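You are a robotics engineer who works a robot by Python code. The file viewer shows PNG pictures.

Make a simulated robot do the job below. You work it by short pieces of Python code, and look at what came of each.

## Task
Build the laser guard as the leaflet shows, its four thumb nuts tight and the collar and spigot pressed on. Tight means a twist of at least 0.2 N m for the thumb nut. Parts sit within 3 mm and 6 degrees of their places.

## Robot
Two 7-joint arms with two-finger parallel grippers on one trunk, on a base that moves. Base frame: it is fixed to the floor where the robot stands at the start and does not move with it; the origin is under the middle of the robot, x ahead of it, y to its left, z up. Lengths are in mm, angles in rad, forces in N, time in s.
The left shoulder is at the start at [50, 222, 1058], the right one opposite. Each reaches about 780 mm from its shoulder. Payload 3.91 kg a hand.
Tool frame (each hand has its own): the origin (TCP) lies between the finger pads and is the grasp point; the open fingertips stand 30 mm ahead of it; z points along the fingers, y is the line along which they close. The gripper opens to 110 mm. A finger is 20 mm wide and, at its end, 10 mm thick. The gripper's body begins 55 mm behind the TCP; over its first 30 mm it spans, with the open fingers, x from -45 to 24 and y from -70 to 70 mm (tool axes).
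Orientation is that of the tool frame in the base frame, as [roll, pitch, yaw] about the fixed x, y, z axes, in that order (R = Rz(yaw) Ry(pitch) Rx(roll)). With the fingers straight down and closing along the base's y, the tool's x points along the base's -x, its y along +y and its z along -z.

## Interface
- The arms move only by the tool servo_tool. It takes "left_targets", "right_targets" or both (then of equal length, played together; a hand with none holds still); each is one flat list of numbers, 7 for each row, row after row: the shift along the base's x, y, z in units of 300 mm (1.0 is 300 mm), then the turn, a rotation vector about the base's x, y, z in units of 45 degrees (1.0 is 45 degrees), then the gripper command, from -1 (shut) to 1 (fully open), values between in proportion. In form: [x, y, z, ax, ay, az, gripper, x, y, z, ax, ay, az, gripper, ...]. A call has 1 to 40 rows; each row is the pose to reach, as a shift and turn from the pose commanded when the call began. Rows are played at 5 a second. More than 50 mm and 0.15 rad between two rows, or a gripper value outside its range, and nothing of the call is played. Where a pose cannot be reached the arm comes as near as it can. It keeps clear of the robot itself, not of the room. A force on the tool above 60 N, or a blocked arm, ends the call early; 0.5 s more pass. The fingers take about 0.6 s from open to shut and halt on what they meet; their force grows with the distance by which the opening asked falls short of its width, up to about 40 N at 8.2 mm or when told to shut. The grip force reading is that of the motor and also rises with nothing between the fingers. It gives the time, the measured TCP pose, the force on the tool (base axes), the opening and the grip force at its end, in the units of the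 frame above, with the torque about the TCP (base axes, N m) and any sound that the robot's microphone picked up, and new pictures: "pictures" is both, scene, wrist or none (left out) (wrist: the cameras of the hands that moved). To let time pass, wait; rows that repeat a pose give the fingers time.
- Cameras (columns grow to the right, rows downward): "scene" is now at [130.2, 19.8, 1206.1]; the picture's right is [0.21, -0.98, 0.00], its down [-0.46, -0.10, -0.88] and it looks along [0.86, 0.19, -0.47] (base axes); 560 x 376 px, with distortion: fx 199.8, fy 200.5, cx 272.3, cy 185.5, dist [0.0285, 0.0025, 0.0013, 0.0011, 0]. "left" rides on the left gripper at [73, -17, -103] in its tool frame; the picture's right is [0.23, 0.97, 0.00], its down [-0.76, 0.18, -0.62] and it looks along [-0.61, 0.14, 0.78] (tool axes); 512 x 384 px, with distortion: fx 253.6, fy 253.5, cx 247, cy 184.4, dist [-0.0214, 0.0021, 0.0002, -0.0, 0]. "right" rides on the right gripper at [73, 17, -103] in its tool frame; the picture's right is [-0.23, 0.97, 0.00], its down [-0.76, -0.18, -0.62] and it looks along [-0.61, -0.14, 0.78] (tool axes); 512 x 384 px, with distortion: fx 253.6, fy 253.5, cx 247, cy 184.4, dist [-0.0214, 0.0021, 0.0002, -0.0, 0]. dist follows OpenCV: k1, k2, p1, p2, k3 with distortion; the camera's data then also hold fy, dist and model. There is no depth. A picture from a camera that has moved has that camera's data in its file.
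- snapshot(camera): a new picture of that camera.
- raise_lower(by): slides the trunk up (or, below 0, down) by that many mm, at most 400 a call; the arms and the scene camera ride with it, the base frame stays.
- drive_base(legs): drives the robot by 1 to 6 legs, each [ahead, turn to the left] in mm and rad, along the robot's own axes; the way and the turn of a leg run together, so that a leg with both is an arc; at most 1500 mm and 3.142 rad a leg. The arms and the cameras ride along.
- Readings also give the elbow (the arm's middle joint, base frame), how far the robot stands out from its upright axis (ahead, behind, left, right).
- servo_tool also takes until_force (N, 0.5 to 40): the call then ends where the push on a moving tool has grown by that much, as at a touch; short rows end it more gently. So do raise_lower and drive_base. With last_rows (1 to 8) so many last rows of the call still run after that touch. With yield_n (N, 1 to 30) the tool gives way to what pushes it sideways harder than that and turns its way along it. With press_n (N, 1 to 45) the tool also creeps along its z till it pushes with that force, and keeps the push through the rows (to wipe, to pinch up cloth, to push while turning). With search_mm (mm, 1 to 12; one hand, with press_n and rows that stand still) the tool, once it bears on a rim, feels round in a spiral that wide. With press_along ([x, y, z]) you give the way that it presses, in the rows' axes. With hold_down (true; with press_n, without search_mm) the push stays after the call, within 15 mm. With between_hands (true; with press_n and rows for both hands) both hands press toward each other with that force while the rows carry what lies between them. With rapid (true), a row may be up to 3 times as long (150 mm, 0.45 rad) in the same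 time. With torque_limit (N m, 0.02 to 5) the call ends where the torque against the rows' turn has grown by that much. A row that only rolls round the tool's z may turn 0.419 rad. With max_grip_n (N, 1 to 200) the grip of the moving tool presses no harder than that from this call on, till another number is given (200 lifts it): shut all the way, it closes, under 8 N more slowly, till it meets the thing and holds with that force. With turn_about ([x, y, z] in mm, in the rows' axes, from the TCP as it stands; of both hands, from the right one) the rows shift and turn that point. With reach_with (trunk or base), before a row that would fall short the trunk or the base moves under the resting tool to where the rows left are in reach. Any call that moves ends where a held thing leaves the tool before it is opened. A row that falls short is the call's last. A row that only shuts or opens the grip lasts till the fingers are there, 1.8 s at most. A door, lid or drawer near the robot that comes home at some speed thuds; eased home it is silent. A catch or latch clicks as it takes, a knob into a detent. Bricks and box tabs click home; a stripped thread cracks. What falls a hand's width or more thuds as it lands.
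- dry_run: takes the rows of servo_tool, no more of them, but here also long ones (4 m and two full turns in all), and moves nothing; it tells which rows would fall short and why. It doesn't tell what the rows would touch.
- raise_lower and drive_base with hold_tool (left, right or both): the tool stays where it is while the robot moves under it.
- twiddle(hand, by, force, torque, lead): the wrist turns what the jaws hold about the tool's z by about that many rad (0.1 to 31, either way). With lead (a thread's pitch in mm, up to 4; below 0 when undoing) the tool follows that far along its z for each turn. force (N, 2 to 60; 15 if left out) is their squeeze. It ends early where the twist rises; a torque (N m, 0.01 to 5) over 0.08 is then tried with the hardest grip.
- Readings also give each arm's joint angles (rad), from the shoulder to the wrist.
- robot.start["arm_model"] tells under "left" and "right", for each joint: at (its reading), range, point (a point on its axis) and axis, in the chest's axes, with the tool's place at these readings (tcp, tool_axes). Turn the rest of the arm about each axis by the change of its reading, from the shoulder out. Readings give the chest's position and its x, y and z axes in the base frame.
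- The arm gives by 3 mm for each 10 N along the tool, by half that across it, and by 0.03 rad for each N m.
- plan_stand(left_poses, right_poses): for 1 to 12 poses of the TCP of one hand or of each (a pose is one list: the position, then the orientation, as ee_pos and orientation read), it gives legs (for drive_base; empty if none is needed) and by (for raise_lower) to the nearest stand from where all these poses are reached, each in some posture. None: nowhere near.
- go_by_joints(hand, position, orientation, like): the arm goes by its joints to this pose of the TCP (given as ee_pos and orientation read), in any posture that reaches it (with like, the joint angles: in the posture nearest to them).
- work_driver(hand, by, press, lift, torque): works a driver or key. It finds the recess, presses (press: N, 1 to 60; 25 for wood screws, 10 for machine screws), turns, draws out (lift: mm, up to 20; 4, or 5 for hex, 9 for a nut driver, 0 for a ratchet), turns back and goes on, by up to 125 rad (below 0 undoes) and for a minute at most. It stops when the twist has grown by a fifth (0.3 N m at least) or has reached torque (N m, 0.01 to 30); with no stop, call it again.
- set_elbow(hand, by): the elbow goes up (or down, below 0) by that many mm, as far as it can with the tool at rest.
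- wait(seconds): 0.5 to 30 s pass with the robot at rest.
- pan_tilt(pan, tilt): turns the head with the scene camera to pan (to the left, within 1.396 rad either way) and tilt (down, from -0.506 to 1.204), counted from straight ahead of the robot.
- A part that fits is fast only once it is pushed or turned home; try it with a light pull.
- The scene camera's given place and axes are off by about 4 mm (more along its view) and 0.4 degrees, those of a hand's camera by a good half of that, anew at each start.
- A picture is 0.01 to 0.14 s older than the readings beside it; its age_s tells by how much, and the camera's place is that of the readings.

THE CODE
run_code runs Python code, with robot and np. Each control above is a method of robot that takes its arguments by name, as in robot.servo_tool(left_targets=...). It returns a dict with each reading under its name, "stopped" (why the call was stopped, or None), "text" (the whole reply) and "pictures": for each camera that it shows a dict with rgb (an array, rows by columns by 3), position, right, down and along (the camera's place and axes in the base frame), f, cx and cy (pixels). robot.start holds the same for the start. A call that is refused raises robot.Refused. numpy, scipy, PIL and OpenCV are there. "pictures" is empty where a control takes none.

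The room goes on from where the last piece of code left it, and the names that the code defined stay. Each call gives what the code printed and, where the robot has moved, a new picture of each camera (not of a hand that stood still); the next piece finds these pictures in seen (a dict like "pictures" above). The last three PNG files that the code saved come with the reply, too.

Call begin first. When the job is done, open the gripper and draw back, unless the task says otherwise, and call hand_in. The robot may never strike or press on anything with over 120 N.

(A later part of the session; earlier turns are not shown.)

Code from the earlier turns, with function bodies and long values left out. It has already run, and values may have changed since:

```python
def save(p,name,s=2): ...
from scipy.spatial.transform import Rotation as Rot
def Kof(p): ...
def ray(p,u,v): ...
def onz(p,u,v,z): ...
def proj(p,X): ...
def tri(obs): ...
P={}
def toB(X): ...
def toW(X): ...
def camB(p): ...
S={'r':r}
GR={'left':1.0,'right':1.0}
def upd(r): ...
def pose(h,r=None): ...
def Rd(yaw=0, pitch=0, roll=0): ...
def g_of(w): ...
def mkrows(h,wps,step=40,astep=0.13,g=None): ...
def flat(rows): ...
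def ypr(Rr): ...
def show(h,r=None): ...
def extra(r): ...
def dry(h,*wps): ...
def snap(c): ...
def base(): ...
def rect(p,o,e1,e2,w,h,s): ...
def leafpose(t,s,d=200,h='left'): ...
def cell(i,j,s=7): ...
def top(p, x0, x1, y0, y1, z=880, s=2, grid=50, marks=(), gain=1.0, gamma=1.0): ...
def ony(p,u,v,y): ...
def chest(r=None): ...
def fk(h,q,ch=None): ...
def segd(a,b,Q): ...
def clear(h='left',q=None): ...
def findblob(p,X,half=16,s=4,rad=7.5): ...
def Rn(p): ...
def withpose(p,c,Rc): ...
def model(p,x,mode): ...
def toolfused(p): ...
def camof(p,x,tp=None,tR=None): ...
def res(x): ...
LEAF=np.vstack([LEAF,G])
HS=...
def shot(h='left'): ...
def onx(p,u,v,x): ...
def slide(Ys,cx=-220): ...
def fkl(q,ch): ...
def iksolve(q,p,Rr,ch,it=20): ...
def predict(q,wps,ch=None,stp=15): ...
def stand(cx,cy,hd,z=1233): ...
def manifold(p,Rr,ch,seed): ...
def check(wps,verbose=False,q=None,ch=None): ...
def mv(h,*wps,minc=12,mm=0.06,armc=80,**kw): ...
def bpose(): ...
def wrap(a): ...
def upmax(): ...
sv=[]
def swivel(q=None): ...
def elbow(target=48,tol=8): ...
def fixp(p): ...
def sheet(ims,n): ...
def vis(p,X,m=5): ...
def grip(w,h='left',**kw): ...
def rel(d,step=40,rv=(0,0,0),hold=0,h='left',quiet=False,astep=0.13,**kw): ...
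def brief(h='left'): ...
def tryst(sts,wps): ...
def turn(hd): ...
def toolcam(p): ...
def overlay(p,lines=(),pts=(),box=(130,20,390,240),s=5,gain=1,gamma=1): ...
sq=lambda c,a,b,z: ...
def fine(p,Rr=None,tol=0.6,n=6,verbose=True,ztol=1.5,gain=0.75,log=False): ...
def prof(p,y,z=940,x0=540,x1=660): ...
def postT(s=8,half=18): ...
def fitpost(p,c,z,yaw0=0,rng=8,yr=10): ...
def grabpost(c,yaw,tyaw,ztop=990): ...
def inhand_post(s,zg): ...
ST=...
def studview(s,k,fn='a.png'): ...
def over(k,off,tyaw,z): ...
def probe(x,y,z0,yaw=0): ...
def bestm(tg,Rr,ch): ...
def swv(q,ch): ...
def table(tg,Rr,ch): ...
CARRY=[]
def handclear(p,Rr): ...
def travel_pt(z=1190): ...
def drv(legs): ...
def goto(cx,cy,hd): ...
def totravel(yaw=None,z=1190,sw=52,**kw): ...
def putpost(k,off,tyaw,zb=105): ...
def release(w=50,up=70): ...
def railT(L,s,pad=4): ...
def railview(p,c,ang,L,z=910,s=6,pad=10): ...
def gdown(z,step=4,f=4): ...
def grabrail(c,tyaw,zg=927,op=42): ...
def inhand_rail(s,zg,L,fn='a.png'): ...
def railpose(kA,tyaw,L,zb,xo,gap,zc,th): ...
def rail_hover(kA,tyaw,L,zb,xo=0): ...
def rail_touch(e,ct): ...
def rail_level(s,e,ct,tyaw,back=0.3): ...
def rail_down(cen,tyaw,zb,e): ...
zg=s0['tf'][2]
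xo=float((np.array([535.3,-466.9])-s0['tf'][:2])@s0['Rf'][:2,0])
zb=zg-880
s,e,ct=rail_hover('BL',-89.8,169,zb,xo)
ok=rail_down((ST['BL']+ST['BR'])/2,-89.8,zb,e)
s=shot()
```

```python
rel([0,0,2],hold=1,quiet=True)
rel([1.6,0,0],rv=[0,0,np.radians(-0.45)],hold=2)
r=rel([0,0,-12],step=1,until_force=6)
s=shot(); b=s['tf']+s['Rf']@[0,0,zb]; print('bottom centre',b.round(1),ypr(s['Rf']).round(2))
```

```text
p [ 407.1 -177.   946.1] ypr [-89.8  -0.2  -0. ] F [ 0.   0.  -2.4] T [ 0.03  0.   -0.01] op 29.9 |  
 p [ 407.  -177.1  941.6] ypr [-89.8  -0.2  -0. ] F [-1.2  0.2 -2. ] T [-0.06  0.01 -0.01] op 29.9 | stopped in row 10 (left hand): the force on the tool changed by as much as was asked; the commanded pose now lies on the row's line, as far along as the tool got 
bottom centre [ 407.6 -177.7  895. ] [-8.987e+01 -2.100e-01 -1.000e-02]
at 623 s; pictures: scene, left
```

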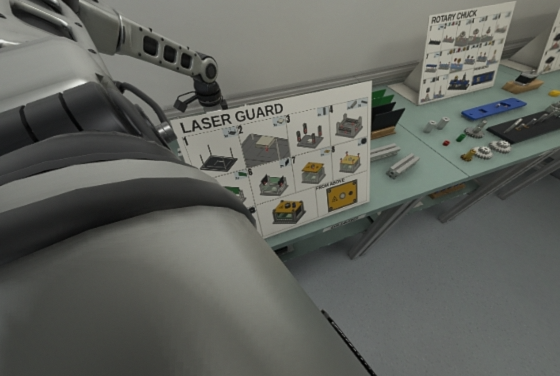

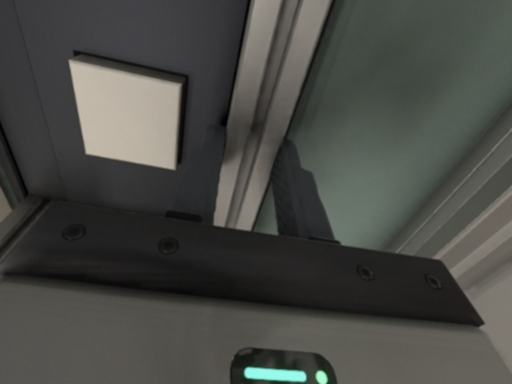

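```python
release(44,140)
mv('left',([400,-150,1110],None),hold=2,quiet=True)
s=shot();railview(s,(406.5,-179.7),-89.8,169,z=925,s=7,pad=20).save('a.png')
print([fitpost(s,ST[k],1005,yr=3) for k in('BL','BR')])
elbow(52)
totravel(-90)
goto(-310,-330,-95)
elbow(55)
mv('left',([175,-650,1110],Rd(-90)),quiet=True,g=g_of(60));elbow(48,5)
s=shot();railview(s,(169.3,-637.3),-90,169,s=7).save('b.png')
for z in(1050,965,927): table([169.3,-637.3,z],Rd(-90),chest()); print(handclear(np.array([169.3,-637.3,z]),Rd(-90)),handclear(np.array([169.3,-637.3,z]),Rd(90)))
```

```text
grip op 44.3 gf 0.2 F [-0.6  0.1  0.6]  
[(0.16480359435081482, 4.5, array([ 405.06847569,  -75.94386613, 1005.        ])), (0.6423961520195007, 0.0, array([ 406.23333333, -280.86666667, 1005.        ]))]
elbow 59 -> 51 [-0.06  2.19 -0.35  1.25  2.29 -1.44 -0.78]
base [-312.4 -333.3    0. ] -95.13 chest z 1239.0 [-482.0, 1.0] [382.0, 293.0, 672.0, 528.0]
[ 169. -637. 1050.] 31:0.21/149 39:0.29/147 49:0.39/141 60:0.50/131 70:0.52/120 81:0.52/106 q7 0.1
17.284490650696625 62.02513349230706
[ 169. -637.  965.] 29:0.40/101 40:0.51/92 49:0.57/82 60:0.57/69 70:0.57/56 79:0.57/42 q7 0.2
19.532187182786693 65.00637483067301
[ 169. -637.  927.] 28:0.48/85 39:0.59/73 50:0.61/58 60:0.61/44 69:0.61/31 80:0.39/15 q7 0.2
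30.198393128027426 65.71440074969621
at 635 s; pictures: scene, right, left, a.png, b.png
```

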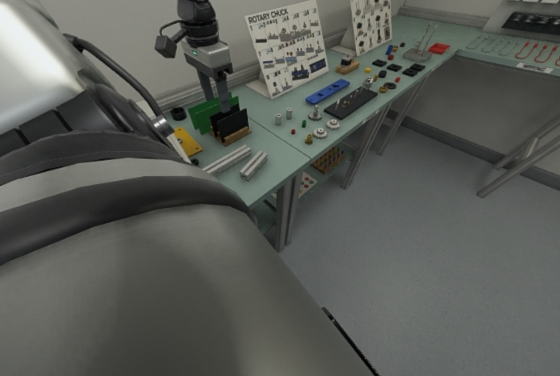

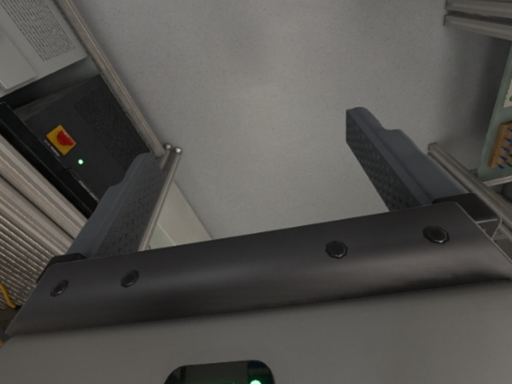

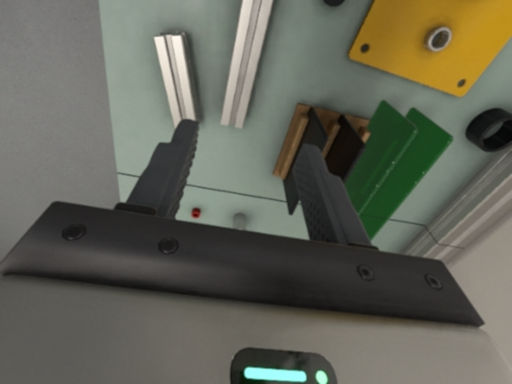

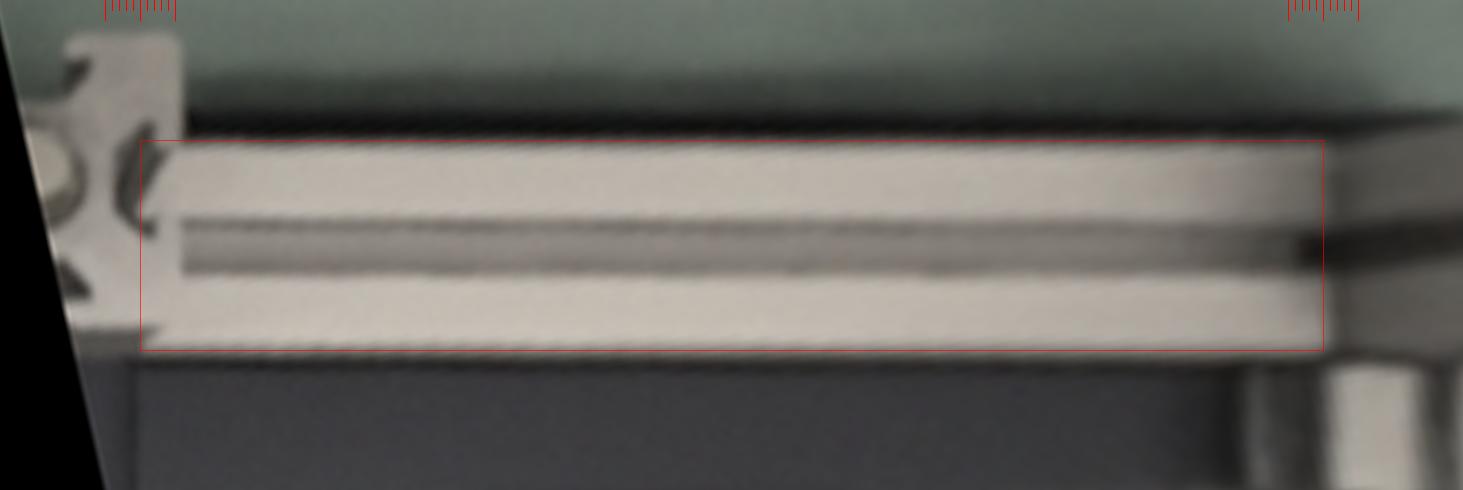

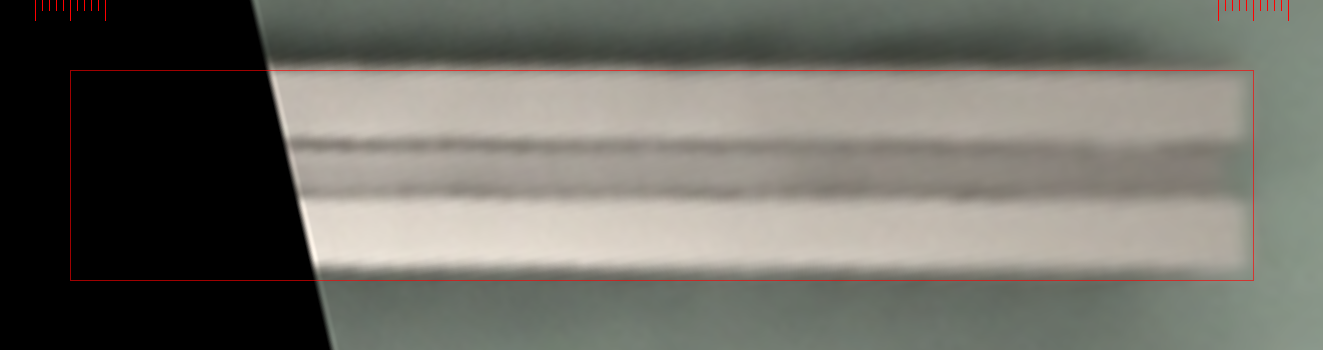

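```python
for st in[(-330,-420,-95),(-350,-450,-95),(-310,-420,-95),(-380,-480,-90)]:
    print(st)
    for tg,yw in(([170,-637,1080],-90),([170,-637,927],-90),([99,-689,1060],-75),([99,-689,927],-75)): table(tg,Rd(yw),stand(*st,1239))
```

```text
(-330, -420, -95)
[ 170 -637 1080] 29:0.02/170 40:0.10/169 49:0.16/166 62:0.24/156 70:0.28/147 78:0.31/135 q7 -0.1
[ 170 -637  927] 29:0.48/89 40:0.48/75 48:0.48/62 60:0.48/44 70:0.47/27 80:0.41/10 q7 0.1
[  99 -689 1060] 30:0.09/208 38:0.17/203 50:0.27/189 59:0.27/174 70:0.27/152 78:0.27/131 q7 0.5
[  99 -689  927] 30:0.37/149 40:0.37/128 49:0.37/111 51:0.37/105 69:0.37/61 80:0.37/37 q7 0.7
(-350, -450, -95)
[ 170 -637 1080] 30:0.01/170 40:0.06/170 50:0.11/166 59:0.15/159 68:0.19/150 81:0.23/132 q7 -0.3
[ 170 -637  927] 29:0.46/89 39:0.47/77 49:0.46/63 59:0.42/47 70:0.37/31 78:0.32/23 q7 -0.1
[  99 -689 1060] 31:0.08/209 39:0.14/204 51:0.25/190 59:0.26/178 70:0.26/155 80:0.26/131 q7 0.4
[  99 -689  927] 29:0.36/151 39:0.36/133 44:0.36/122 61:0.36/85 68:0.36/69 80:0.36/50 q7 0.6
(-310, -420, -95)
[ 170 -637 1080] 30:0.01/170 41:0.08/169 49:0.14/166 59:0.21/159 71:0.28/145 79:0.31/134 q7 -0.1
[ 170 -637  927] 29:0.41/91 41:0.41/75 48:0.41/64 59:0.41/46 69:0.41/30 79:0.41/12 q7 0.2
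[  99 -689 1060] 30:0.08/208 38:0.17/202 50:0.22/188 54:0.22/181 70:0.22/151 78:0.22/130 q7 0.6
[  99 -689  927] 28:0.32/153 40:0.32/132 48:0.32/113 53:0.32/102 81:0.32/29 81:0.32/29 q7 0.8
(-380, -480, -90)
[ 170 -637 1080] 29:0.05/170 40:0.12/170 49:0.16/167 62:0.23/158 70:0.26/149 79:0.30/137 q7 -0.3
[ 170 -637  927] 29:0.48/91 40:0.51/77 50:0.51/63 60:0.48/50 70:0.44/38 78:0.39/34 q7 -0.2
[  99 -689 1060] 29:0.08/210 41:0.19/204 49:0.26/196 60:0.32/179 68:0.32/165 81:0.32/137 q7 0.3
[  99 -689  927] 31:0.41/149 40:0.41/132 51:0.41/112 60:0.41/94 69:0.41/78 80:0.41/65 q7 0.5
at 635 s; pictures: none, as the robot has not moved
```

```python
grip(42)
mv('left',([170,-660,1050],Rd(-90.1)),quiet=True);elbow(33,4)
mv('left',([170,-660,985],None),quiet=True,step=20);elbow(20,4);print(clear())
mv('left',([170,-655,960],None),quiet=True,step=20)
s=fine([169.8,-650,958],Rd(-90.1),tol=0.8);railview(s,(169.8,-636.5),-90.1,169,s=7).save('a.png')
print(swivel(),check([([169.8,-650,926],None),([169.8,-636.5,926],None)]))
```

```text
grip op 42.3 gf 0.1 F [0.7 0.2 0.1]  
elbow 44 -> 34 [-0.03  2.3  -0.68  1.91  2.26 -0.81 -0.11]
elbow 31 -> 21 [-0.33  2.3  -0.66  1.9   2.38 -0.55 -0.2 ]
{'up': 236, 'fore': 132, 'hand': 140, 'cam': 68}
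fine [ 170.6 -650.   958.8] [-9.031e+01 -1.300e-01 -2.000e-02] after 5
(np.float64(21.628414533968034), np.float64(219.16203961286965)) {'margin': 0.35, 'joint': 2, 'err': np.float64(0.0), 'up': 209, 'fore': 95, 'q': [-0.49, 2.2, -0.63, 1.9, 2.24, -0.39, -0.1], 'elb': [143.0, -517.0, 1377.0]}
at 644 s; pictures: scene, left, a.png
```

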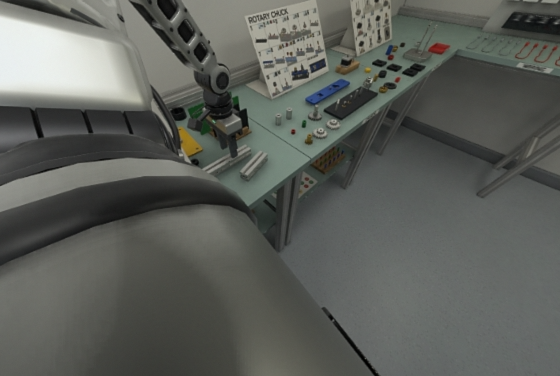

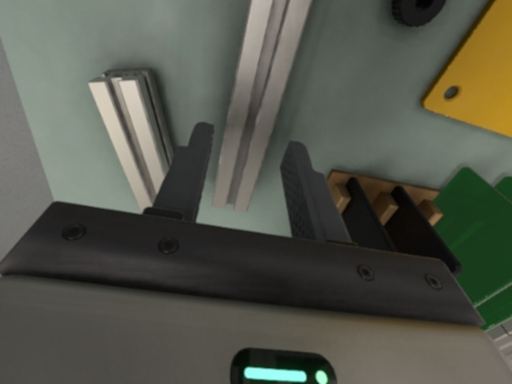

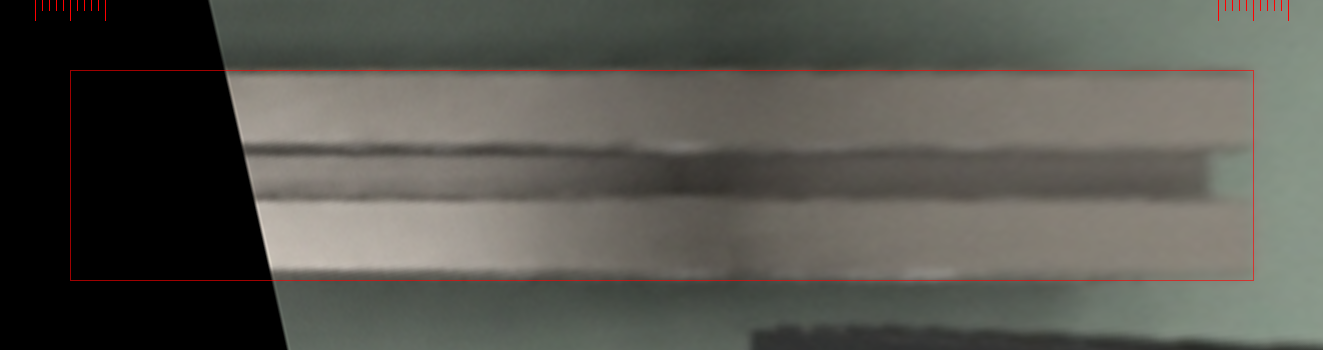

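```python
assert gdown(927,3)
r=rel([-0.5,9,0],step=2,until_force=4); assert not r['stopped']
s=fine([170.1,-641,926],Rd(-90.1),tol=1.0,n=2,ztol=1);print(clear())
grip(0,max_grip_n=40)
s0=shot();zg=s0['tf'][2];print(s0['tf'],ypr(s0['Rf']))
xo=float((np.array([170.1,-636.3])-s0['tf'][:2])@s0['Rf'][:2,0]);print('xo',xo)
rel([0,0,12],step=6)
CARRY[:]=[((x+xo,0,32),22) for x in(-70,-35,0,35,70)]
mv('left',([172,-670,985],None),step=15,quiet=True);elbow(36,4)
mv('left',([175,-680,1060],None),quiet=True);elbow(50,4)
show('left');print(clear())
```

```text
p [ 168.8 -640.7  924.6] ypr [-90.3  -0.1   0. ] F [ 0.6  1.  -0.1] T [-0.02  0.02  0.02] op 42.3 |  
fine [ 169.7 -641.3  925.6] [-89.79  -0.14  -0.11] after 1
{'up': 209, 'fore': 97, 'hand': 125, 'cam': 67}
grip op 29.5 gf 40.0 F [-0.8  0.1  0. ]  
[ 169.85475265 -641.18200612  925.65586335] [-89.78913309  -0.14033619  -0.11512057]
xo 4.881055831245001
 p [ 170.1 -640.6  936.5] ypr [-89.7  -0.1  -0.1] F [-0.2 -0.2 -2.9] T [-0.03 -0.02 -0.02] op 29.5 |  
elbow 25 -> 35 [-0.2   2.14 -0.6   1.85  2.11 -0.72 -0.  ]
elbow 40 -> 48 [ 0.1   2.14 -0.6   1.84  2.08 -1.02  0.01]
left p [ 175.5 -679.8 1060.8] ypr [-89.7   0.1  -0.1] F [-0.3 -0.2 -3.7] T [ 0.01 -0.02 -0.02] op 29.5 gf 39.8 elb [ 157. -429. 1394.] q [ 0.1   2.14 -0.6   1.84  2.08 -1.02  0.01] stop None
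{'up': 215, 'fore': 169, 'hand': 164, 'cam': 92}
at 655 s; pictures: scene, left
```

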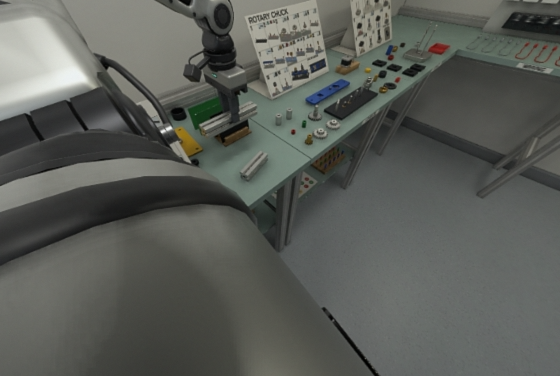

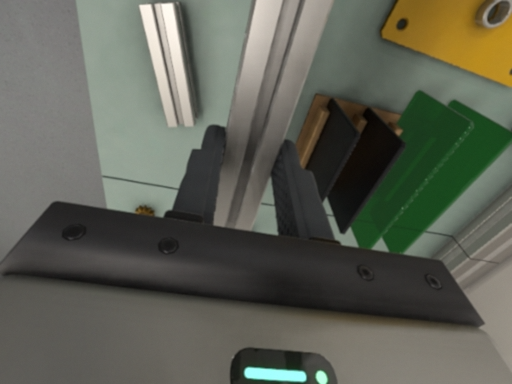

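```python
mv('left',([230,-690,1130],None),quiet=True)
totravel(-110)
goto(-255,-88,-68)
for z in(1090,1050,1000,941): table([266,-184.6,z],Rd(-90),chest()); print(round(handclear(np.array([266,-184.6,z]),Rd(-90))))
mv('left',([320,-184,1110],Rd(-89.8)),quiet=True);elbow(55,5)
s=shot()
print([fitpost(s,ST[k],1005,yr=3) for k in('FL','FR')])
```

```text
elbow 60 -> 52 [-0.03  2.18 -0.36  1.27  2.27 -1.43 -0.72]
base [-252.7  -88.1    0. ] -68.31 chest z 1239.5 [-482.0, 0.0] [382.0, 293.0, 672.0, 528.0]
[ 266. -185. 1090.] 30:0.07/163 38:0.17/163 50:0.33/163 59:0.42/163 67:0.42/163 82:0.42/158 q7 -0.1
14
[ 266. -185. 1050.] 30:0.16/133 38:0.26/133 51:0.41/133 59:0.41/133 66:0.41/133 79:0.41/133 q7 -0.1
18
[ 266. -185. 1000.] 31:0.28/104 39:0.39/104 48:0.42/104 55:0.42/104 69:0.42/104 80:0.42/104 q7 -0.1
26
[ 266. -185.  941.] 28:0.37/92 41:0.48/93 45:0.48/93 67:0.48/91 70:0.48/90 79:0.44/86 q7 -0.0
0
elbow 49 -> 55 [ 0.22  2.16 -0.53  1.87  2.08 -1.19 -0.4 ]
[(-1.0, -3.0, array([ 257.49227607,  -87.27034863, 1005.        ])), (0.42914819717407227, 2.0, array([ 265.56135773, -279.66251778, 1005.        ]))]
at 666 s; pictures: scene, right, left
```

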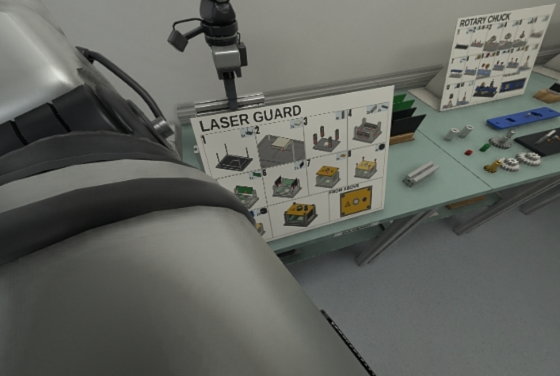

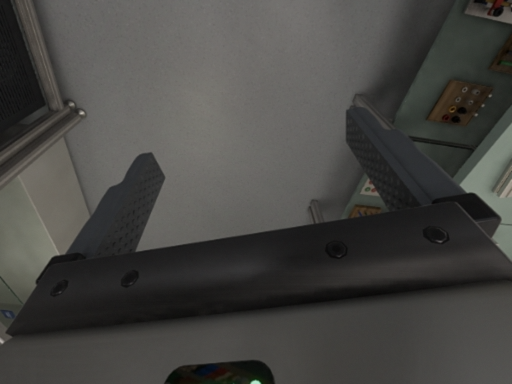

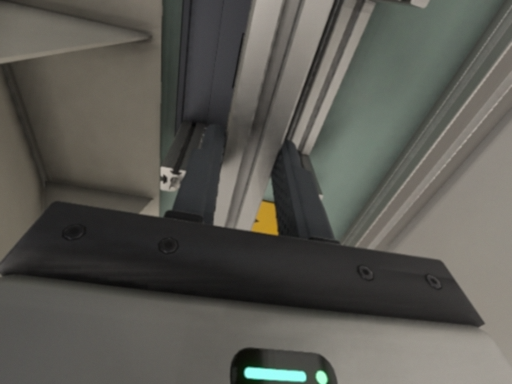

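```python
HS=HS[:9]
def handclear(p,Rr):
    w=max(S['r']['left_opening'],(GR['left']+1)*55)/2
    F=[((0,sg*(w+8),z),14) for sg in(-1,1) for z in(-40,-15,5,20)]
    return min(np.linalg.norm(LEAF-(p+Rr@np.array(c)),axis=1).min()-r_ for c,r_ in HS+CARRY+F)
zb=zg-880
s,e,ct=rail_hover('FL',-89.85,169,zb,xo)
s=rail_touch(e,ct)
assert S['r']['stopped']
s=rail_level(s,e,ct,-89.85)
if not S['r']['stopped']:
    r=rel([0,0,-15],step=1.5,until_force=5)
```

```text
{'margin': 0.4, 'joint': 2, 'err': np.float64(0.0), 'up': 171, 'fore': 94, 'q': [-0.07, 1.89, -0.57, 2.03, 1.6, -0.86, -0.01], 'elb': [244.0, 33.0, 1321.0]} [16, 24, 44, 32]
fine [ 266.7 -185.4 1060.4] [-89.8    2.12   0.  ] after 2
 p [ 268.7 -184.4 1052.8] ypr [-89.8   2.1   0. ] F [-0.5 -0.3 -2.3] T [-0.03 -0.02  0.02] op 29.5 |  
low corner [ 267.8  -97.4 1004. ]
 p [ 266.6 -181.2 1051.9] ypr [-89.6   2.4  -0.1] F [ 0.2 -1.3 -3.1] T [-0.07  0.03  0.01] op 29.5 | stopped in row 14 (left hand): the force on the tool changed by as much as was asked; the commanded pose now lies on the row's line, as far along as the tool got 
low corner [ 266.7  -94.5 1002.8]
 p [ 266.1 -183.9 1047.9] ypr [-90.2  -0.5   0. ] F [-0.4 -1.2 -2. ] T [ 0.02 -0.04 -0.01] op 29.5 |  
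low corner [ 267.1  -94.7 1002.8] [-9.013e+01 -5.200e-01  5.000e-02]
 p [ 266.7 -184.4 1032. ] ypr [-90.2  -0.5   0. ] F [ 0.2 -1.1 -2.1] T [-0.04  0.02  0.02] op 29.5 |
at 680 s; pictures: scene, left
```

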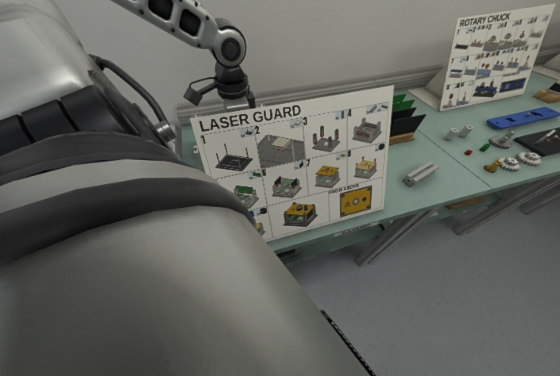

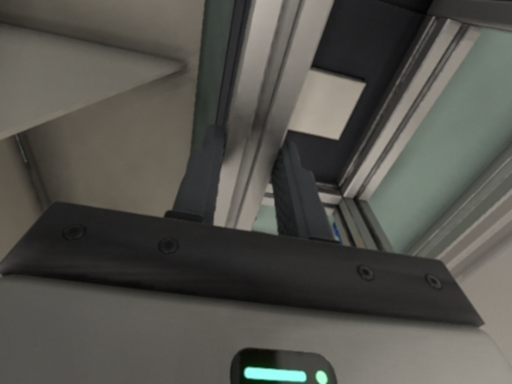

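```python
Rt=Rd(-89.85,-0.1);er=Rot.from_matrix(Rt@s['Rf'].T).as_rotvec()
rel(-np.cross(er,[0,0,-30])*0.8,rv=er*0.8,hold=1)
cen=(ST['FL']+ST['FR'])/2+[0.3,-xo]
ok=rail_down(cen,-89.85,zb,e);print(ok)
```

```text
p [ 266.9 -184.3 1032.1] ypr [-89.6  -0.   -0.1] F [ 0.3 -0.7 -2.3] T [ 0.   -0.03 -0.03] op 29.5 |  
 p [ 267.2 -183.4  951.8] ypr [-89.5   0.1  -0.1] F [-0.3 -0.5 -3.2] T [-0.05  0.02  0.  ] op 29.5 |  
 p [ 266.8 -183.3  939.8] ypr [-89.5  -0.   -0.3] F [ 0.2 -0.7 -1.7] T [0.02 0.03 0.01] op 29.5 | stopped in row 16 (left hand): the force on the tool changed by as much as was asked; the commanded pose now lies on the row's line, as far along as the tool got 
bottom centre [ 266.5 -184.1  894.7] [-8.957e+01  3.000e-02 -1.200e-01] {'up': 170, 'fore': 94, 'hand': 75, 'cam': 121}
True
at 689 s; pictures: scene, left
```

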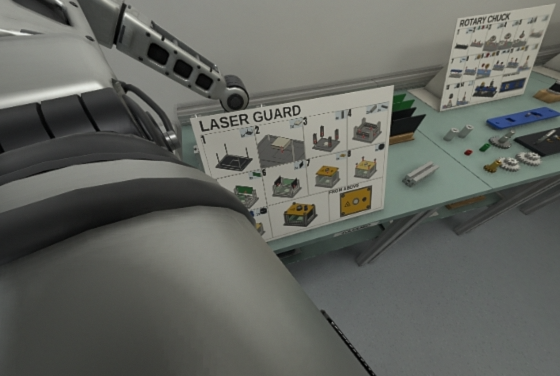

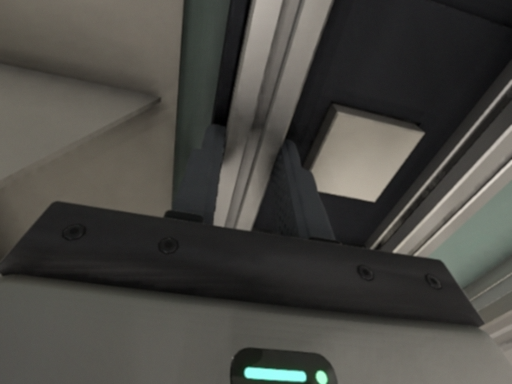

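```python
release(42,40)
mv('left',([290,-184,1040],None),step=15,quiet=True)
mv('left',([330,-184,1110],None),quiet=True);elbow(55,5)
totravel(-80)
goto(-320,-350,-95)
mv('left',([150,-700,1110],Rd(-75)),quiet=True,g=g_of(60));elbow(50,5)
mv('left',([95,-680,1040],Rd(-75)),quiet=True,hold=2);elbow(42,5)
s=shot();railview(s,(99.5,-689),-75,109,s=8).save('a.png')
print(check([([99.5,-689,927],None)]))
```

```text
grip op 42.5 gf 0.0 F [-0.2  0.2  0.9]  
elbow 62 -> 52 [-0.05  2.17 -0.34  1.25  2.26 -1.45 -0.67]
base [-322.3 -358.2    0. ] -94.72 chest z 1240.5 [-483.0, 0.0] [382.0, 293.0, 673.0, 528.0]
elbow 42 -> 48 [ 0.11  2.23 -0.51  1.84  2.17 -1.12  0.26]
{'margin': 0.38, 'joint': 2, 'err': np.float64(0.0), 'up': 174, 'fore': 116, 'q': [-0.43, 1.96, -0.33, 1.96, 1.68, -0.73, 0.71], 'elb': [166.0, -505.0, 1330.0]}
at 704 s; pictures: scene, right, left, a.png
```

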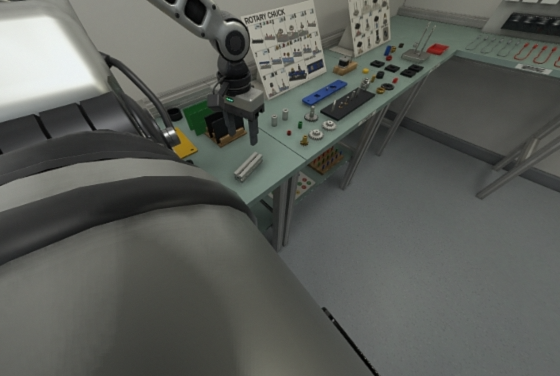

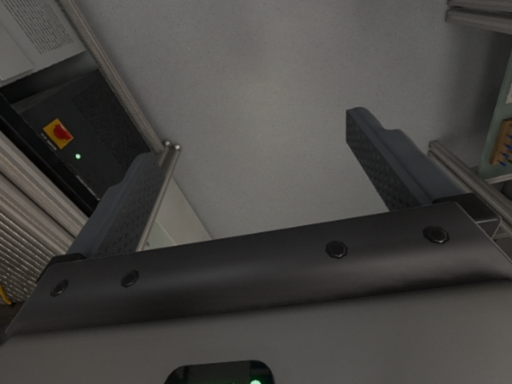

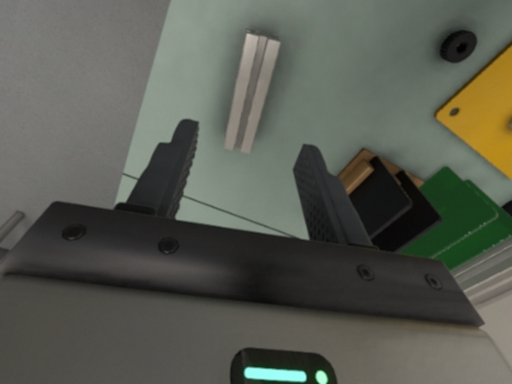

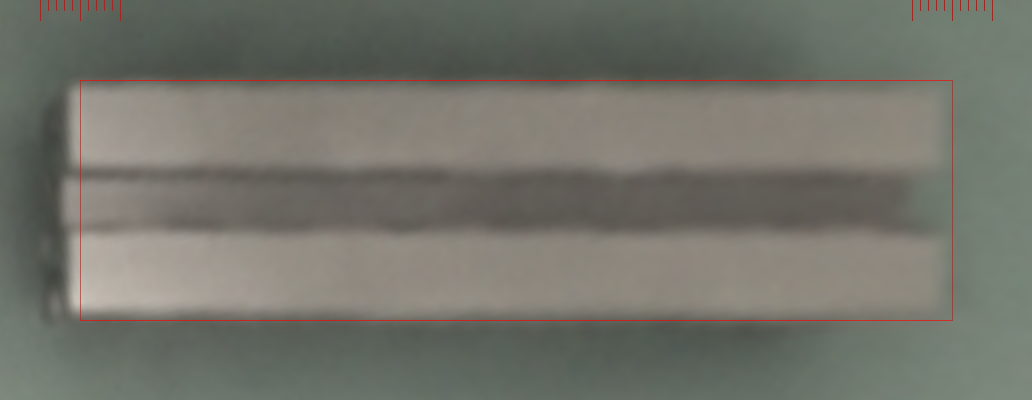

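```python
s,s0=grabrail((99.0,-687.7),-75.1,zg=927,op=44)
zg=s0['tf'][2];print(s0['tf'],ypr(s0['Rf']))
inhand_rail(s,zg,109)
```

```text
grip op 44.6 gf 0.0 F [ 0.8 -0.3 -0.2]  
fine [  99.3 -688.   958.9] [-75.27  -0.1   -0.16] after 1
{'margin': 0.56, 'joint': 2, 'err': np.float64(0.0), 'up': 176, 'fore': 117, 'q': [-0.44, 1.97, -0.33, 1.96, 1.68, -0.72, 0.71], 'elb': [165.0, -507.0, 1333.0]}
fine [  99.7 -688.3  926.4] [-7.521e+01 -9.000e-02 -7.000e-02] after 0
grip op 29.5 gf 39.9 F [-0.1  2.3  0.9]  
 p [  98.9 -687.   945.9] ypr [-75.2  -0.1  -0. ] F [-0.2  0.1 -1.6] T [-0.03 -0.    0.03] op 29.5 |  
[  99.6599226  -688.22859012  926.37980912] [-75.20188525  -0.07697572  -0.07911956]
at 712 s; pictures: scene, left, a.png
```

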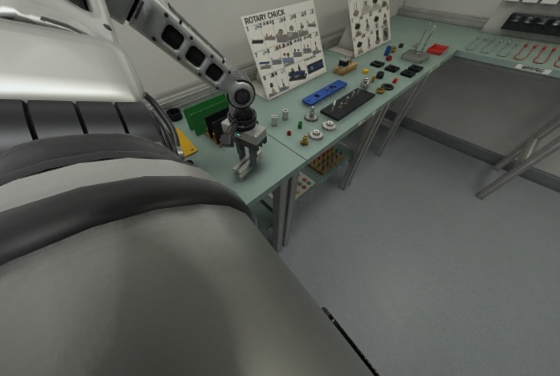

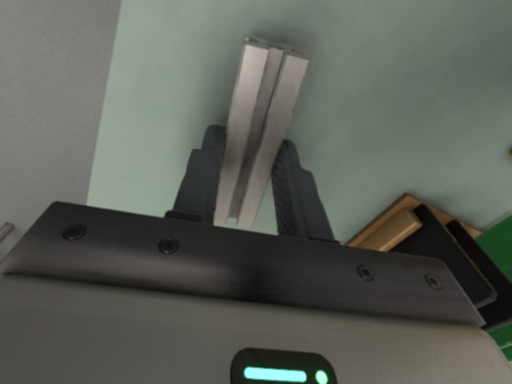

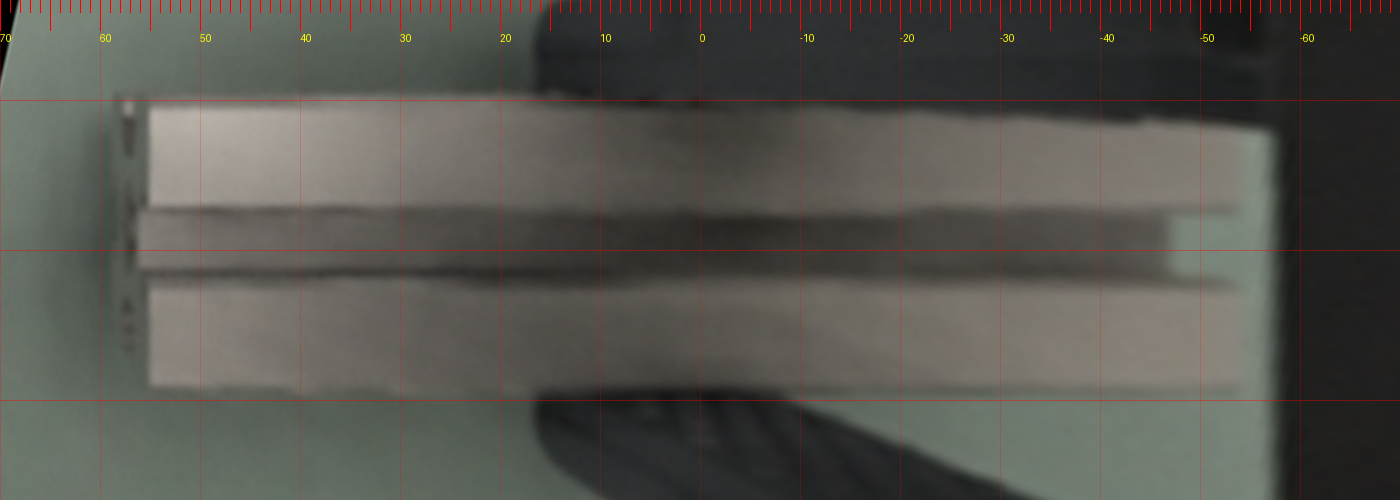

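```python
xo=0.5;zb=zg-880
CARRY[:]=[((x,0,32),22) for x in(-40,0,40)]
mv('left',([110,-695,1030],None),quiet=True,step=25);elbow(52,5)
mv('left',([170,-700,1120],None),quiet=True)
totravel(-30)
goto(-255,-88,-60)
mv('left',([338,-79.7,1100],Rd(0.0)),quiet=True);elbow(52,6)
s,e,ct=rail_hover('FL',0.1,109,zb,xo)
s=rail_touch(e,ct)
assert S['r']['stopped']
s=rail_level(s,e,ct,0.1)
if not S['r']['stopped']:
    r=rel([0,0,-15],step=1.5,until_force=5)
    if not r['stopped']:
        ok=rail_down((ST['FL']+ST['BL'])/2+[xo,0],0.1,zb,e);print(ok)
```

```text
elbow 46 -> 52 [ 0.03  2.07 -0.51  1.99  1.91 -0.97  0.52]
base [-256.4  -81.3    0. ] -59.26 chest z 1240.6 [-483.0, -1.0] [389.0, 293.0, 660.0, 528.0]
{'margin': 0.34, 'joint': 2, 'err': np.float64(0.0), 'up': 209, 'fore': 155, 'q': [-0.25, 1.96, -0.51, 1.81, 1.87, -0.77, 1.09], 'elb': [225.0, 92.0, 1337.0]} [56, 59, 77, 95]
fine [ 336.2  -79.4 1060.4] [0.04 3.09 0.2 ] after 3
 p [ 336.6  -81.1 1052.2] ypr [-0.   3.1  0.1] F [ 0.1 -0.2 -1.1] T [ 0.01 -0.01  0.03] op 29.5 |  
low corner [ 284.1  -80.5 1003.1]
 p [ 332.7  -82.2 1051.9] ypr [0.1 3.1 0.1] F [ 1.   1.1 -0.9] T [-0.01  0.01  0.01] op 29.5 | stopped in row 13 (left hand): the force on the tool changed by as much as was asked; the commanded pose now lies on the row's line, as far along as the tool got 
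low corner [ 280.1  -82.  1002.2]
 p [ 334.9  -80.  1048.6] ypr [0.  0.4 0. ] F [ 0.   0.2 -2. ] T [-0.   -0.02 -0.03] op 29.5 |  
low corner [ 280.1  -81.3 1002.5] [0.08 0.38 0.01]
 p [ 334.8  -79.9 1033.7] ypr [0.  0.4 0. ] F [ 0.5 -0.  -1.7] T [-0.    0.01  0.02] op 29.5 |  
 p [334.5 -80.1 951.2] ypr [0.  0.4 0. ] F [-0.4 -0.5 -1.5] T [0.01 0.02 0.  ] op 29.5 |  
 p [335.3 -81.  946. ] ypr [ 0.1 -0.1 -0. ] F [-0.8  0.2 -1.2] T [0.   0.   0.03] op 29.5 | stopped in row 11 (left hand): the force on the tool changed by as much as was asked; the commanded pose now lies on the row's line, as far along as the tool got 
bottom centre [335.5 -81.4 899.8] [ 0.09 -0.13 -0.05] {'up': 209, 'fore': 156, 'hand': 168, 'cam': 130}
False
at 747 s; pictures: scene, right, left
```

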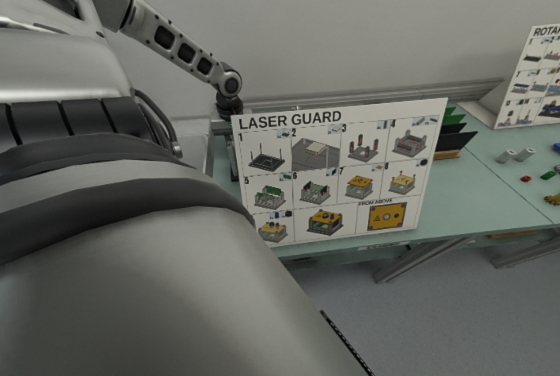

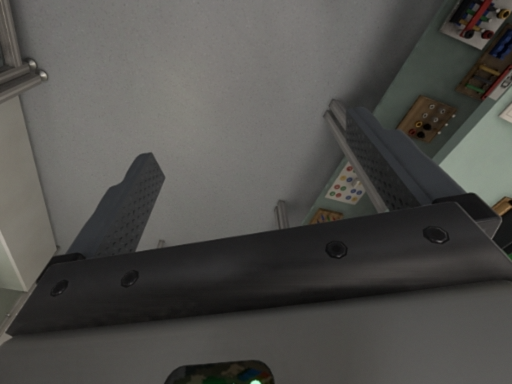

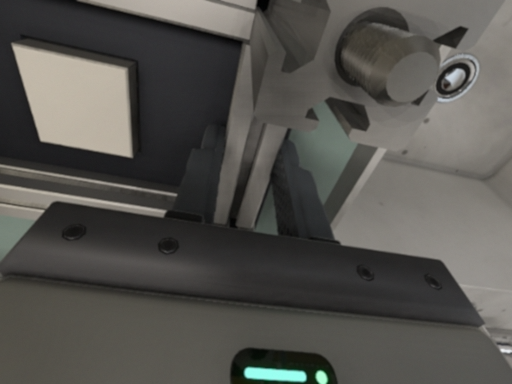

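```python
rel([0.3,1.7,1.5],hold=2)
r=rel([0,0,-12],step=1,until_force=6)
s=shot(); b=s['tf']+s['Rf']@[0,0,zb]; print('bottom centre',b.round(1),ypr(s['Rf']).round(2))
```

```text
p [336.2 -80.2 948.3] ypr [ 0.1 -0.1 -0. ] F [ 0.   0.4 -1.3] T [ 0.03  0.   -0.01] op 29.5 |  
 p [335.3 -78.8 940.8] ypr [ 0.1 -0.1 -0. ] F [-1.7  0.2 -1.7] T [ 0.03  0.05 -0.01] op 29.5 | stopped in row 11 (left hand): the force on the tool changed by as much as was asked; the commanded pose now lies on the row's line, as far along as the tool got 
bottom centre [335.7 -79.5 894.7] [ 0.09 -0.12  0.02]
at 750 s; pictures: scene, left
```

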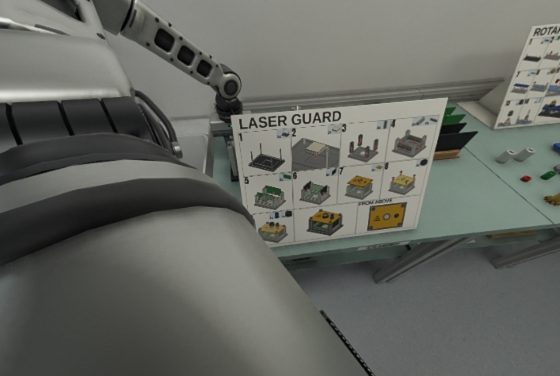

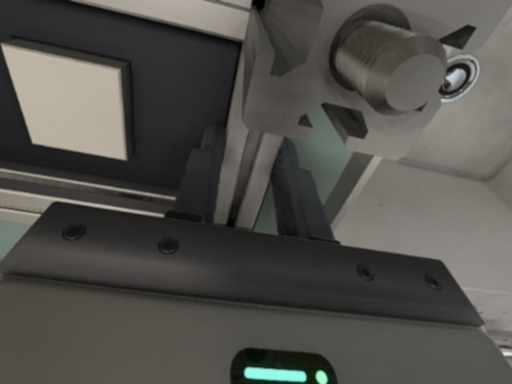

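```python
release(44,140);elbow(52,6)
mv('left',([310,-170,1170],Rd(0)),hold=2,quiet=True,g=1);s=shot();P['frame']=s
top(s,230,450,-320,-40,z=925,s=4,grid=0).save('a.png')
grip(0,max_grip_n=10)
mv('left',([337,-280,1100],Rd(0)),quiet=True);elbow(52,6)
probe(337,-280,964)
mv('left',([337,-280,1100],Rd(0)),quiet=True);elbow(55,6)
```

```text
grip op 44.2 gf 0.1 F [-0.   0.6 -0.1]  
grip op 26.0 gf 0.0 F [0.3 1.2 0.3]  
probe [ 337.7 -280.3  956.1] surface z 926.1 True
elbow 49 -> 53 [-0.74  2.27  0.43  1.46  2.14 -1.24  1.23]
at 771 s; pictures: scene, left, a.png
```

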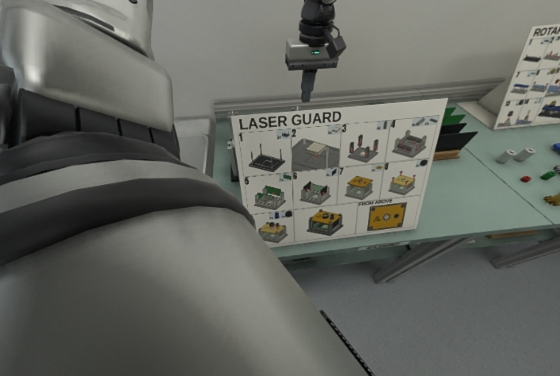

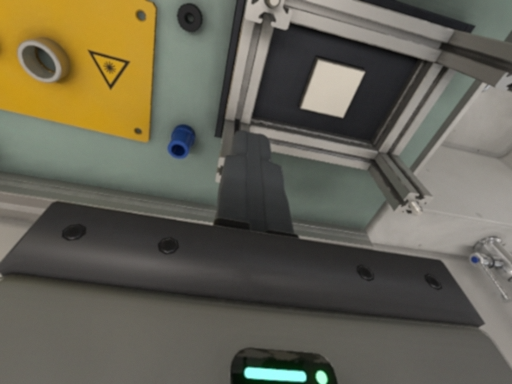

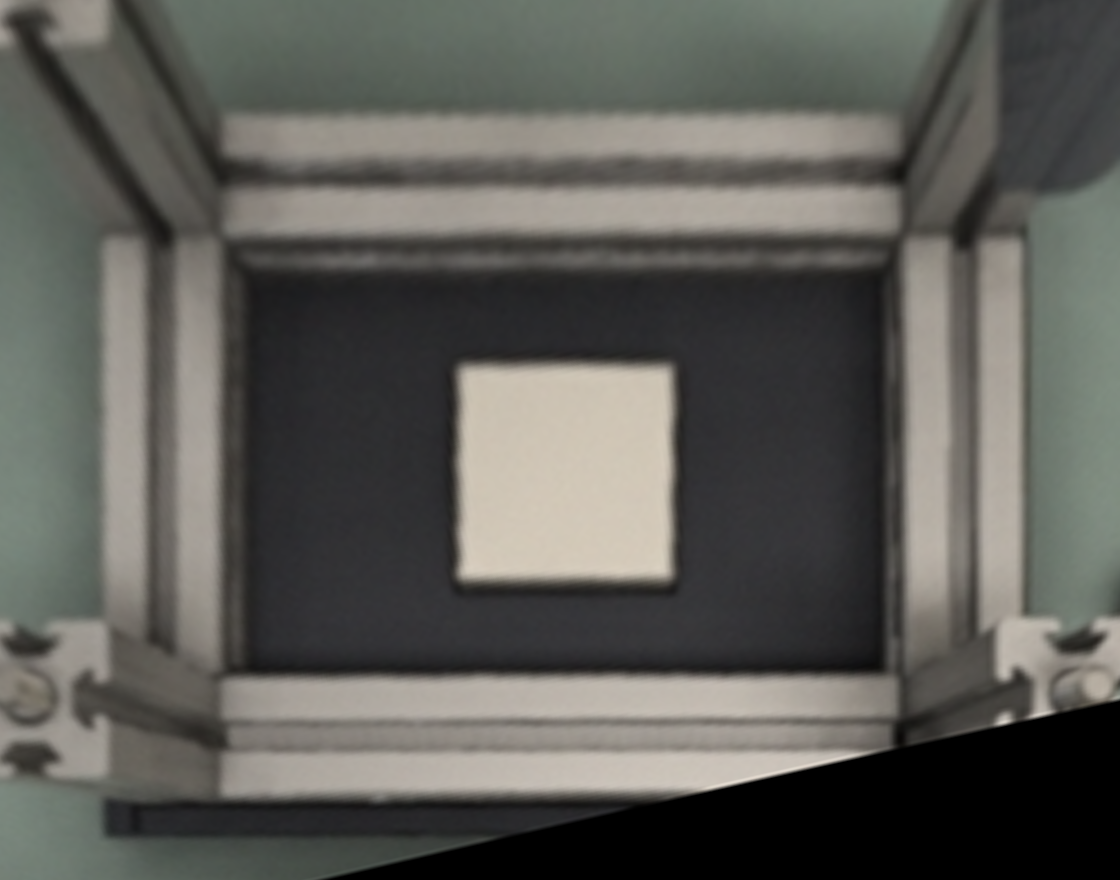

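```python
probe(318,-280,962)
mv('left',([337,-280,1100],Rd(0)),quiet=True);elbow(58,4)
mv('left',([345,-280,1100],Rd(-90)),([355,-280,1100],Rd(-178)),quiet=True);elbow(55,4)
probe(355,-280,962,yaw=-178)
mv('left',([345,-280,1100],None),quiet=True);elbow(55,6)
```

```text
probe [ 318.3 -279.9  956.7] surface z 926.7 True
elbow 54 -> 55 [-0.76  2.24  0.47  1.46  2.11 -1.26  1.25]
elbow 67 -> 56 [-0.81  2.24  0.5   1.38  2.12 -1.28 -1.92]
Traceback (most recent call last):
  File "code97", line 5, in <module>
    probe(355,-280,962,yaw=-178)
    ~~~~~^^^^^^^^^^^^^^^^^^^^^^^
  File "code54", line 6, in probe
    mv('left',([x,y,z0+5],Rd(yaw)),step=25,quiet=True); fine([x,y,z0],Rd(yaw),tol=1,n=2,verbose=False)
    ~~^^^^^^^^^^^^^^^^^^^^^^^^^^^^^^^^^^^^^^^^^^^^^^^^
  File "code32", line 19, in mv
    d=check(wps); assert d['margin']>mm and d['err']<2 and min(d['up'],d['fore'])>armc,d
                         ^^^^^^^^^^^^^^^^^^^^^^^^^^^^^^^^^^^^^^^^^^^^^^^^^^^^^^^^^^^^^
AssertionError: {'margin': 0.02, 'joint': 1, 'err': np.float64(0.0), 'up': 151, 'fore': 158, 'q': [-1.13, 2.26, 0.5, 1.35, 2.08, -0.97, -1.91], 'elb': [249.0, -60.0, 1311.0]}
at 787 s; pictures: scene, left
```

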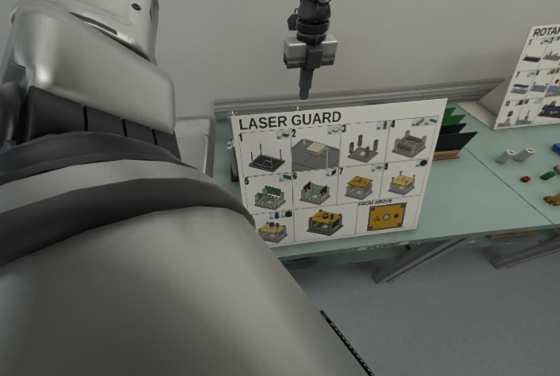

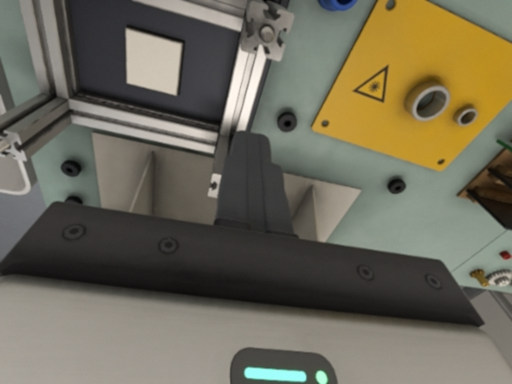

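```python
mv('left',([345,-260,1120],Rd(-90)),([345,-230,1140],Rd(5)),quiet=True);elbow(52,5)
turn(-70);upmax()
mv('left',([320,-280,1090],Rd(0)),quiet=True);elbow(52,5)
probe(300,-280,963)
r=rel([0,0,-13],step=1,until_force=3)
r=rel([0,0,-10],step=0.7,until_force=18)
s=shot();print(s['tf'])
rel([0,0,8])
probe(300,-280,961)
overlay(shot(),[],box=(130,0,390,240),s=4).save('a.png')
```

```text
Traceback (most recent call last):
  File "code98", line 2, in <module>
    mv('left',([345,-260,1120],Rd(-90)),([345,-230,1140],Rd(5)),quiet=True);elbow(52,5)
    ~~^^^^^^^^^^^^^^^^^^^^^^^^^^^^^^^^^^^^^^^^^^^^^^^^^^^^^^^^^^^^^^^^^^^^^
  File "code32", line 19, in mv
    d=check(wps); assert d['margin']>mm and d['err']<2 and min(d['up'],d['fore'])>armc,d
                         ^^^^^^^^^^^^^^^^^^^^^^^^^^^^^^^^^^^^^^^^^^^^^^^^^^^^^^^^^^^^^
AssertionError: {'margin': 0.03, 'joint': 2, 'err': np.float64(0.1), 'up': 188, 'fore': 219, 'q': [-0.45, 2.53, -0.13, 1.54, 2.6, -1.07, 0.98], 'elb': [174.0, -32.0, 1453.0]}
at 787 s; pictures: none, as the robot has not moved
```

```python
def yawnow():
    y=ypr(pose('left')[1])[0]
    # unwrap by joint 7
    pts=fkl(S['r']['left_joint angles'],chest())[2]; q7=S['r']['left_joint angles'][6]
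    est=np.degrees(q7-1.0)
    return y+360*round((est-y)/360)
def go(p,yaw=None,sw=54,pitch=0,g=None,**kw):
    p0=pose('left')[0]; y0=yawnow(); p=p0 if p is None else np.array(p,float); yaw=y0 if yaw is None else yaw
    n=int(max(1,np.ceil(abs(yaw-y0)/65),np.ceil(np.linalg.norm(p-p0)/160)))
    for i in range(1,n+1):
        mv('left',(p0+(p-p0)*i/n,Rd(y0+(yaw-y0)*i/n,pitch)),quiet=True,g=g,**kw)
        sw0,rad=swivel()
        if abs(sw0-sw)>7:
            dz=rad*(np.cos(np.radians(sw))-np.cos(np.radians(sw0)))
            if abs(dz)>8: upd(robot.set_elbow(hand='left',by=float(dz)))
print(yawnow())
go([345,-230,1140],5)
turn(-70);upmax()
go([320,-280,1090],0)
probe(300,-280,963)
r=rel([0,0,-18],step=1,until_force=3)
r=rel([0,0,-10],step=0.7,until_force=18)
s=shot();print(s['tf'])
rel([0,0,8])
probe(300,-280,961)
overlay(shot(),[],box=(130,0,390,240),s=4).save('a.png')
```

```text
-177.72320791548628
base [-255.4  -86.2    0. ] -69.97 chest z 1242.2 [-484.0, -2.0] [492.0, 293.0, 512.0, 529.0]
probe [ 298.9 -280.7  956.7] surface z 926.7 True
 p [ 299.  -280.1  955. ] ypr [ 0.  -0.1 -0.1] F [-0.  -0.9  0.6] T [-0.02 -0.06  0.03] op 0.0 |  
 p [ 298.6 -280.3  955.1] ypr [ 0.  -0.1 -0.1] F [ 0.1 -0.3  0.3] T [ 0.02 -0.03  0.02] op 0.0 | stopped in row 11 (left hand): the force on the tool changed by as much as was asked; the commanded pose now lies on the row's line, as far along as the tool got 
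[ 298.56876179 -279.89926211  954.91355518]
 p [ 298.5 -279.6  963.6] ypr [ 0.  -0.1 -0.1] F [ 0.7 -0.   0. ] T [-0.03  0.01  0.01] op 0.0 |  
probe [ 300.6 -280.9  956.6] surface z 926.6 True
at 813 s; pictures: scene, right, left, a.png
```

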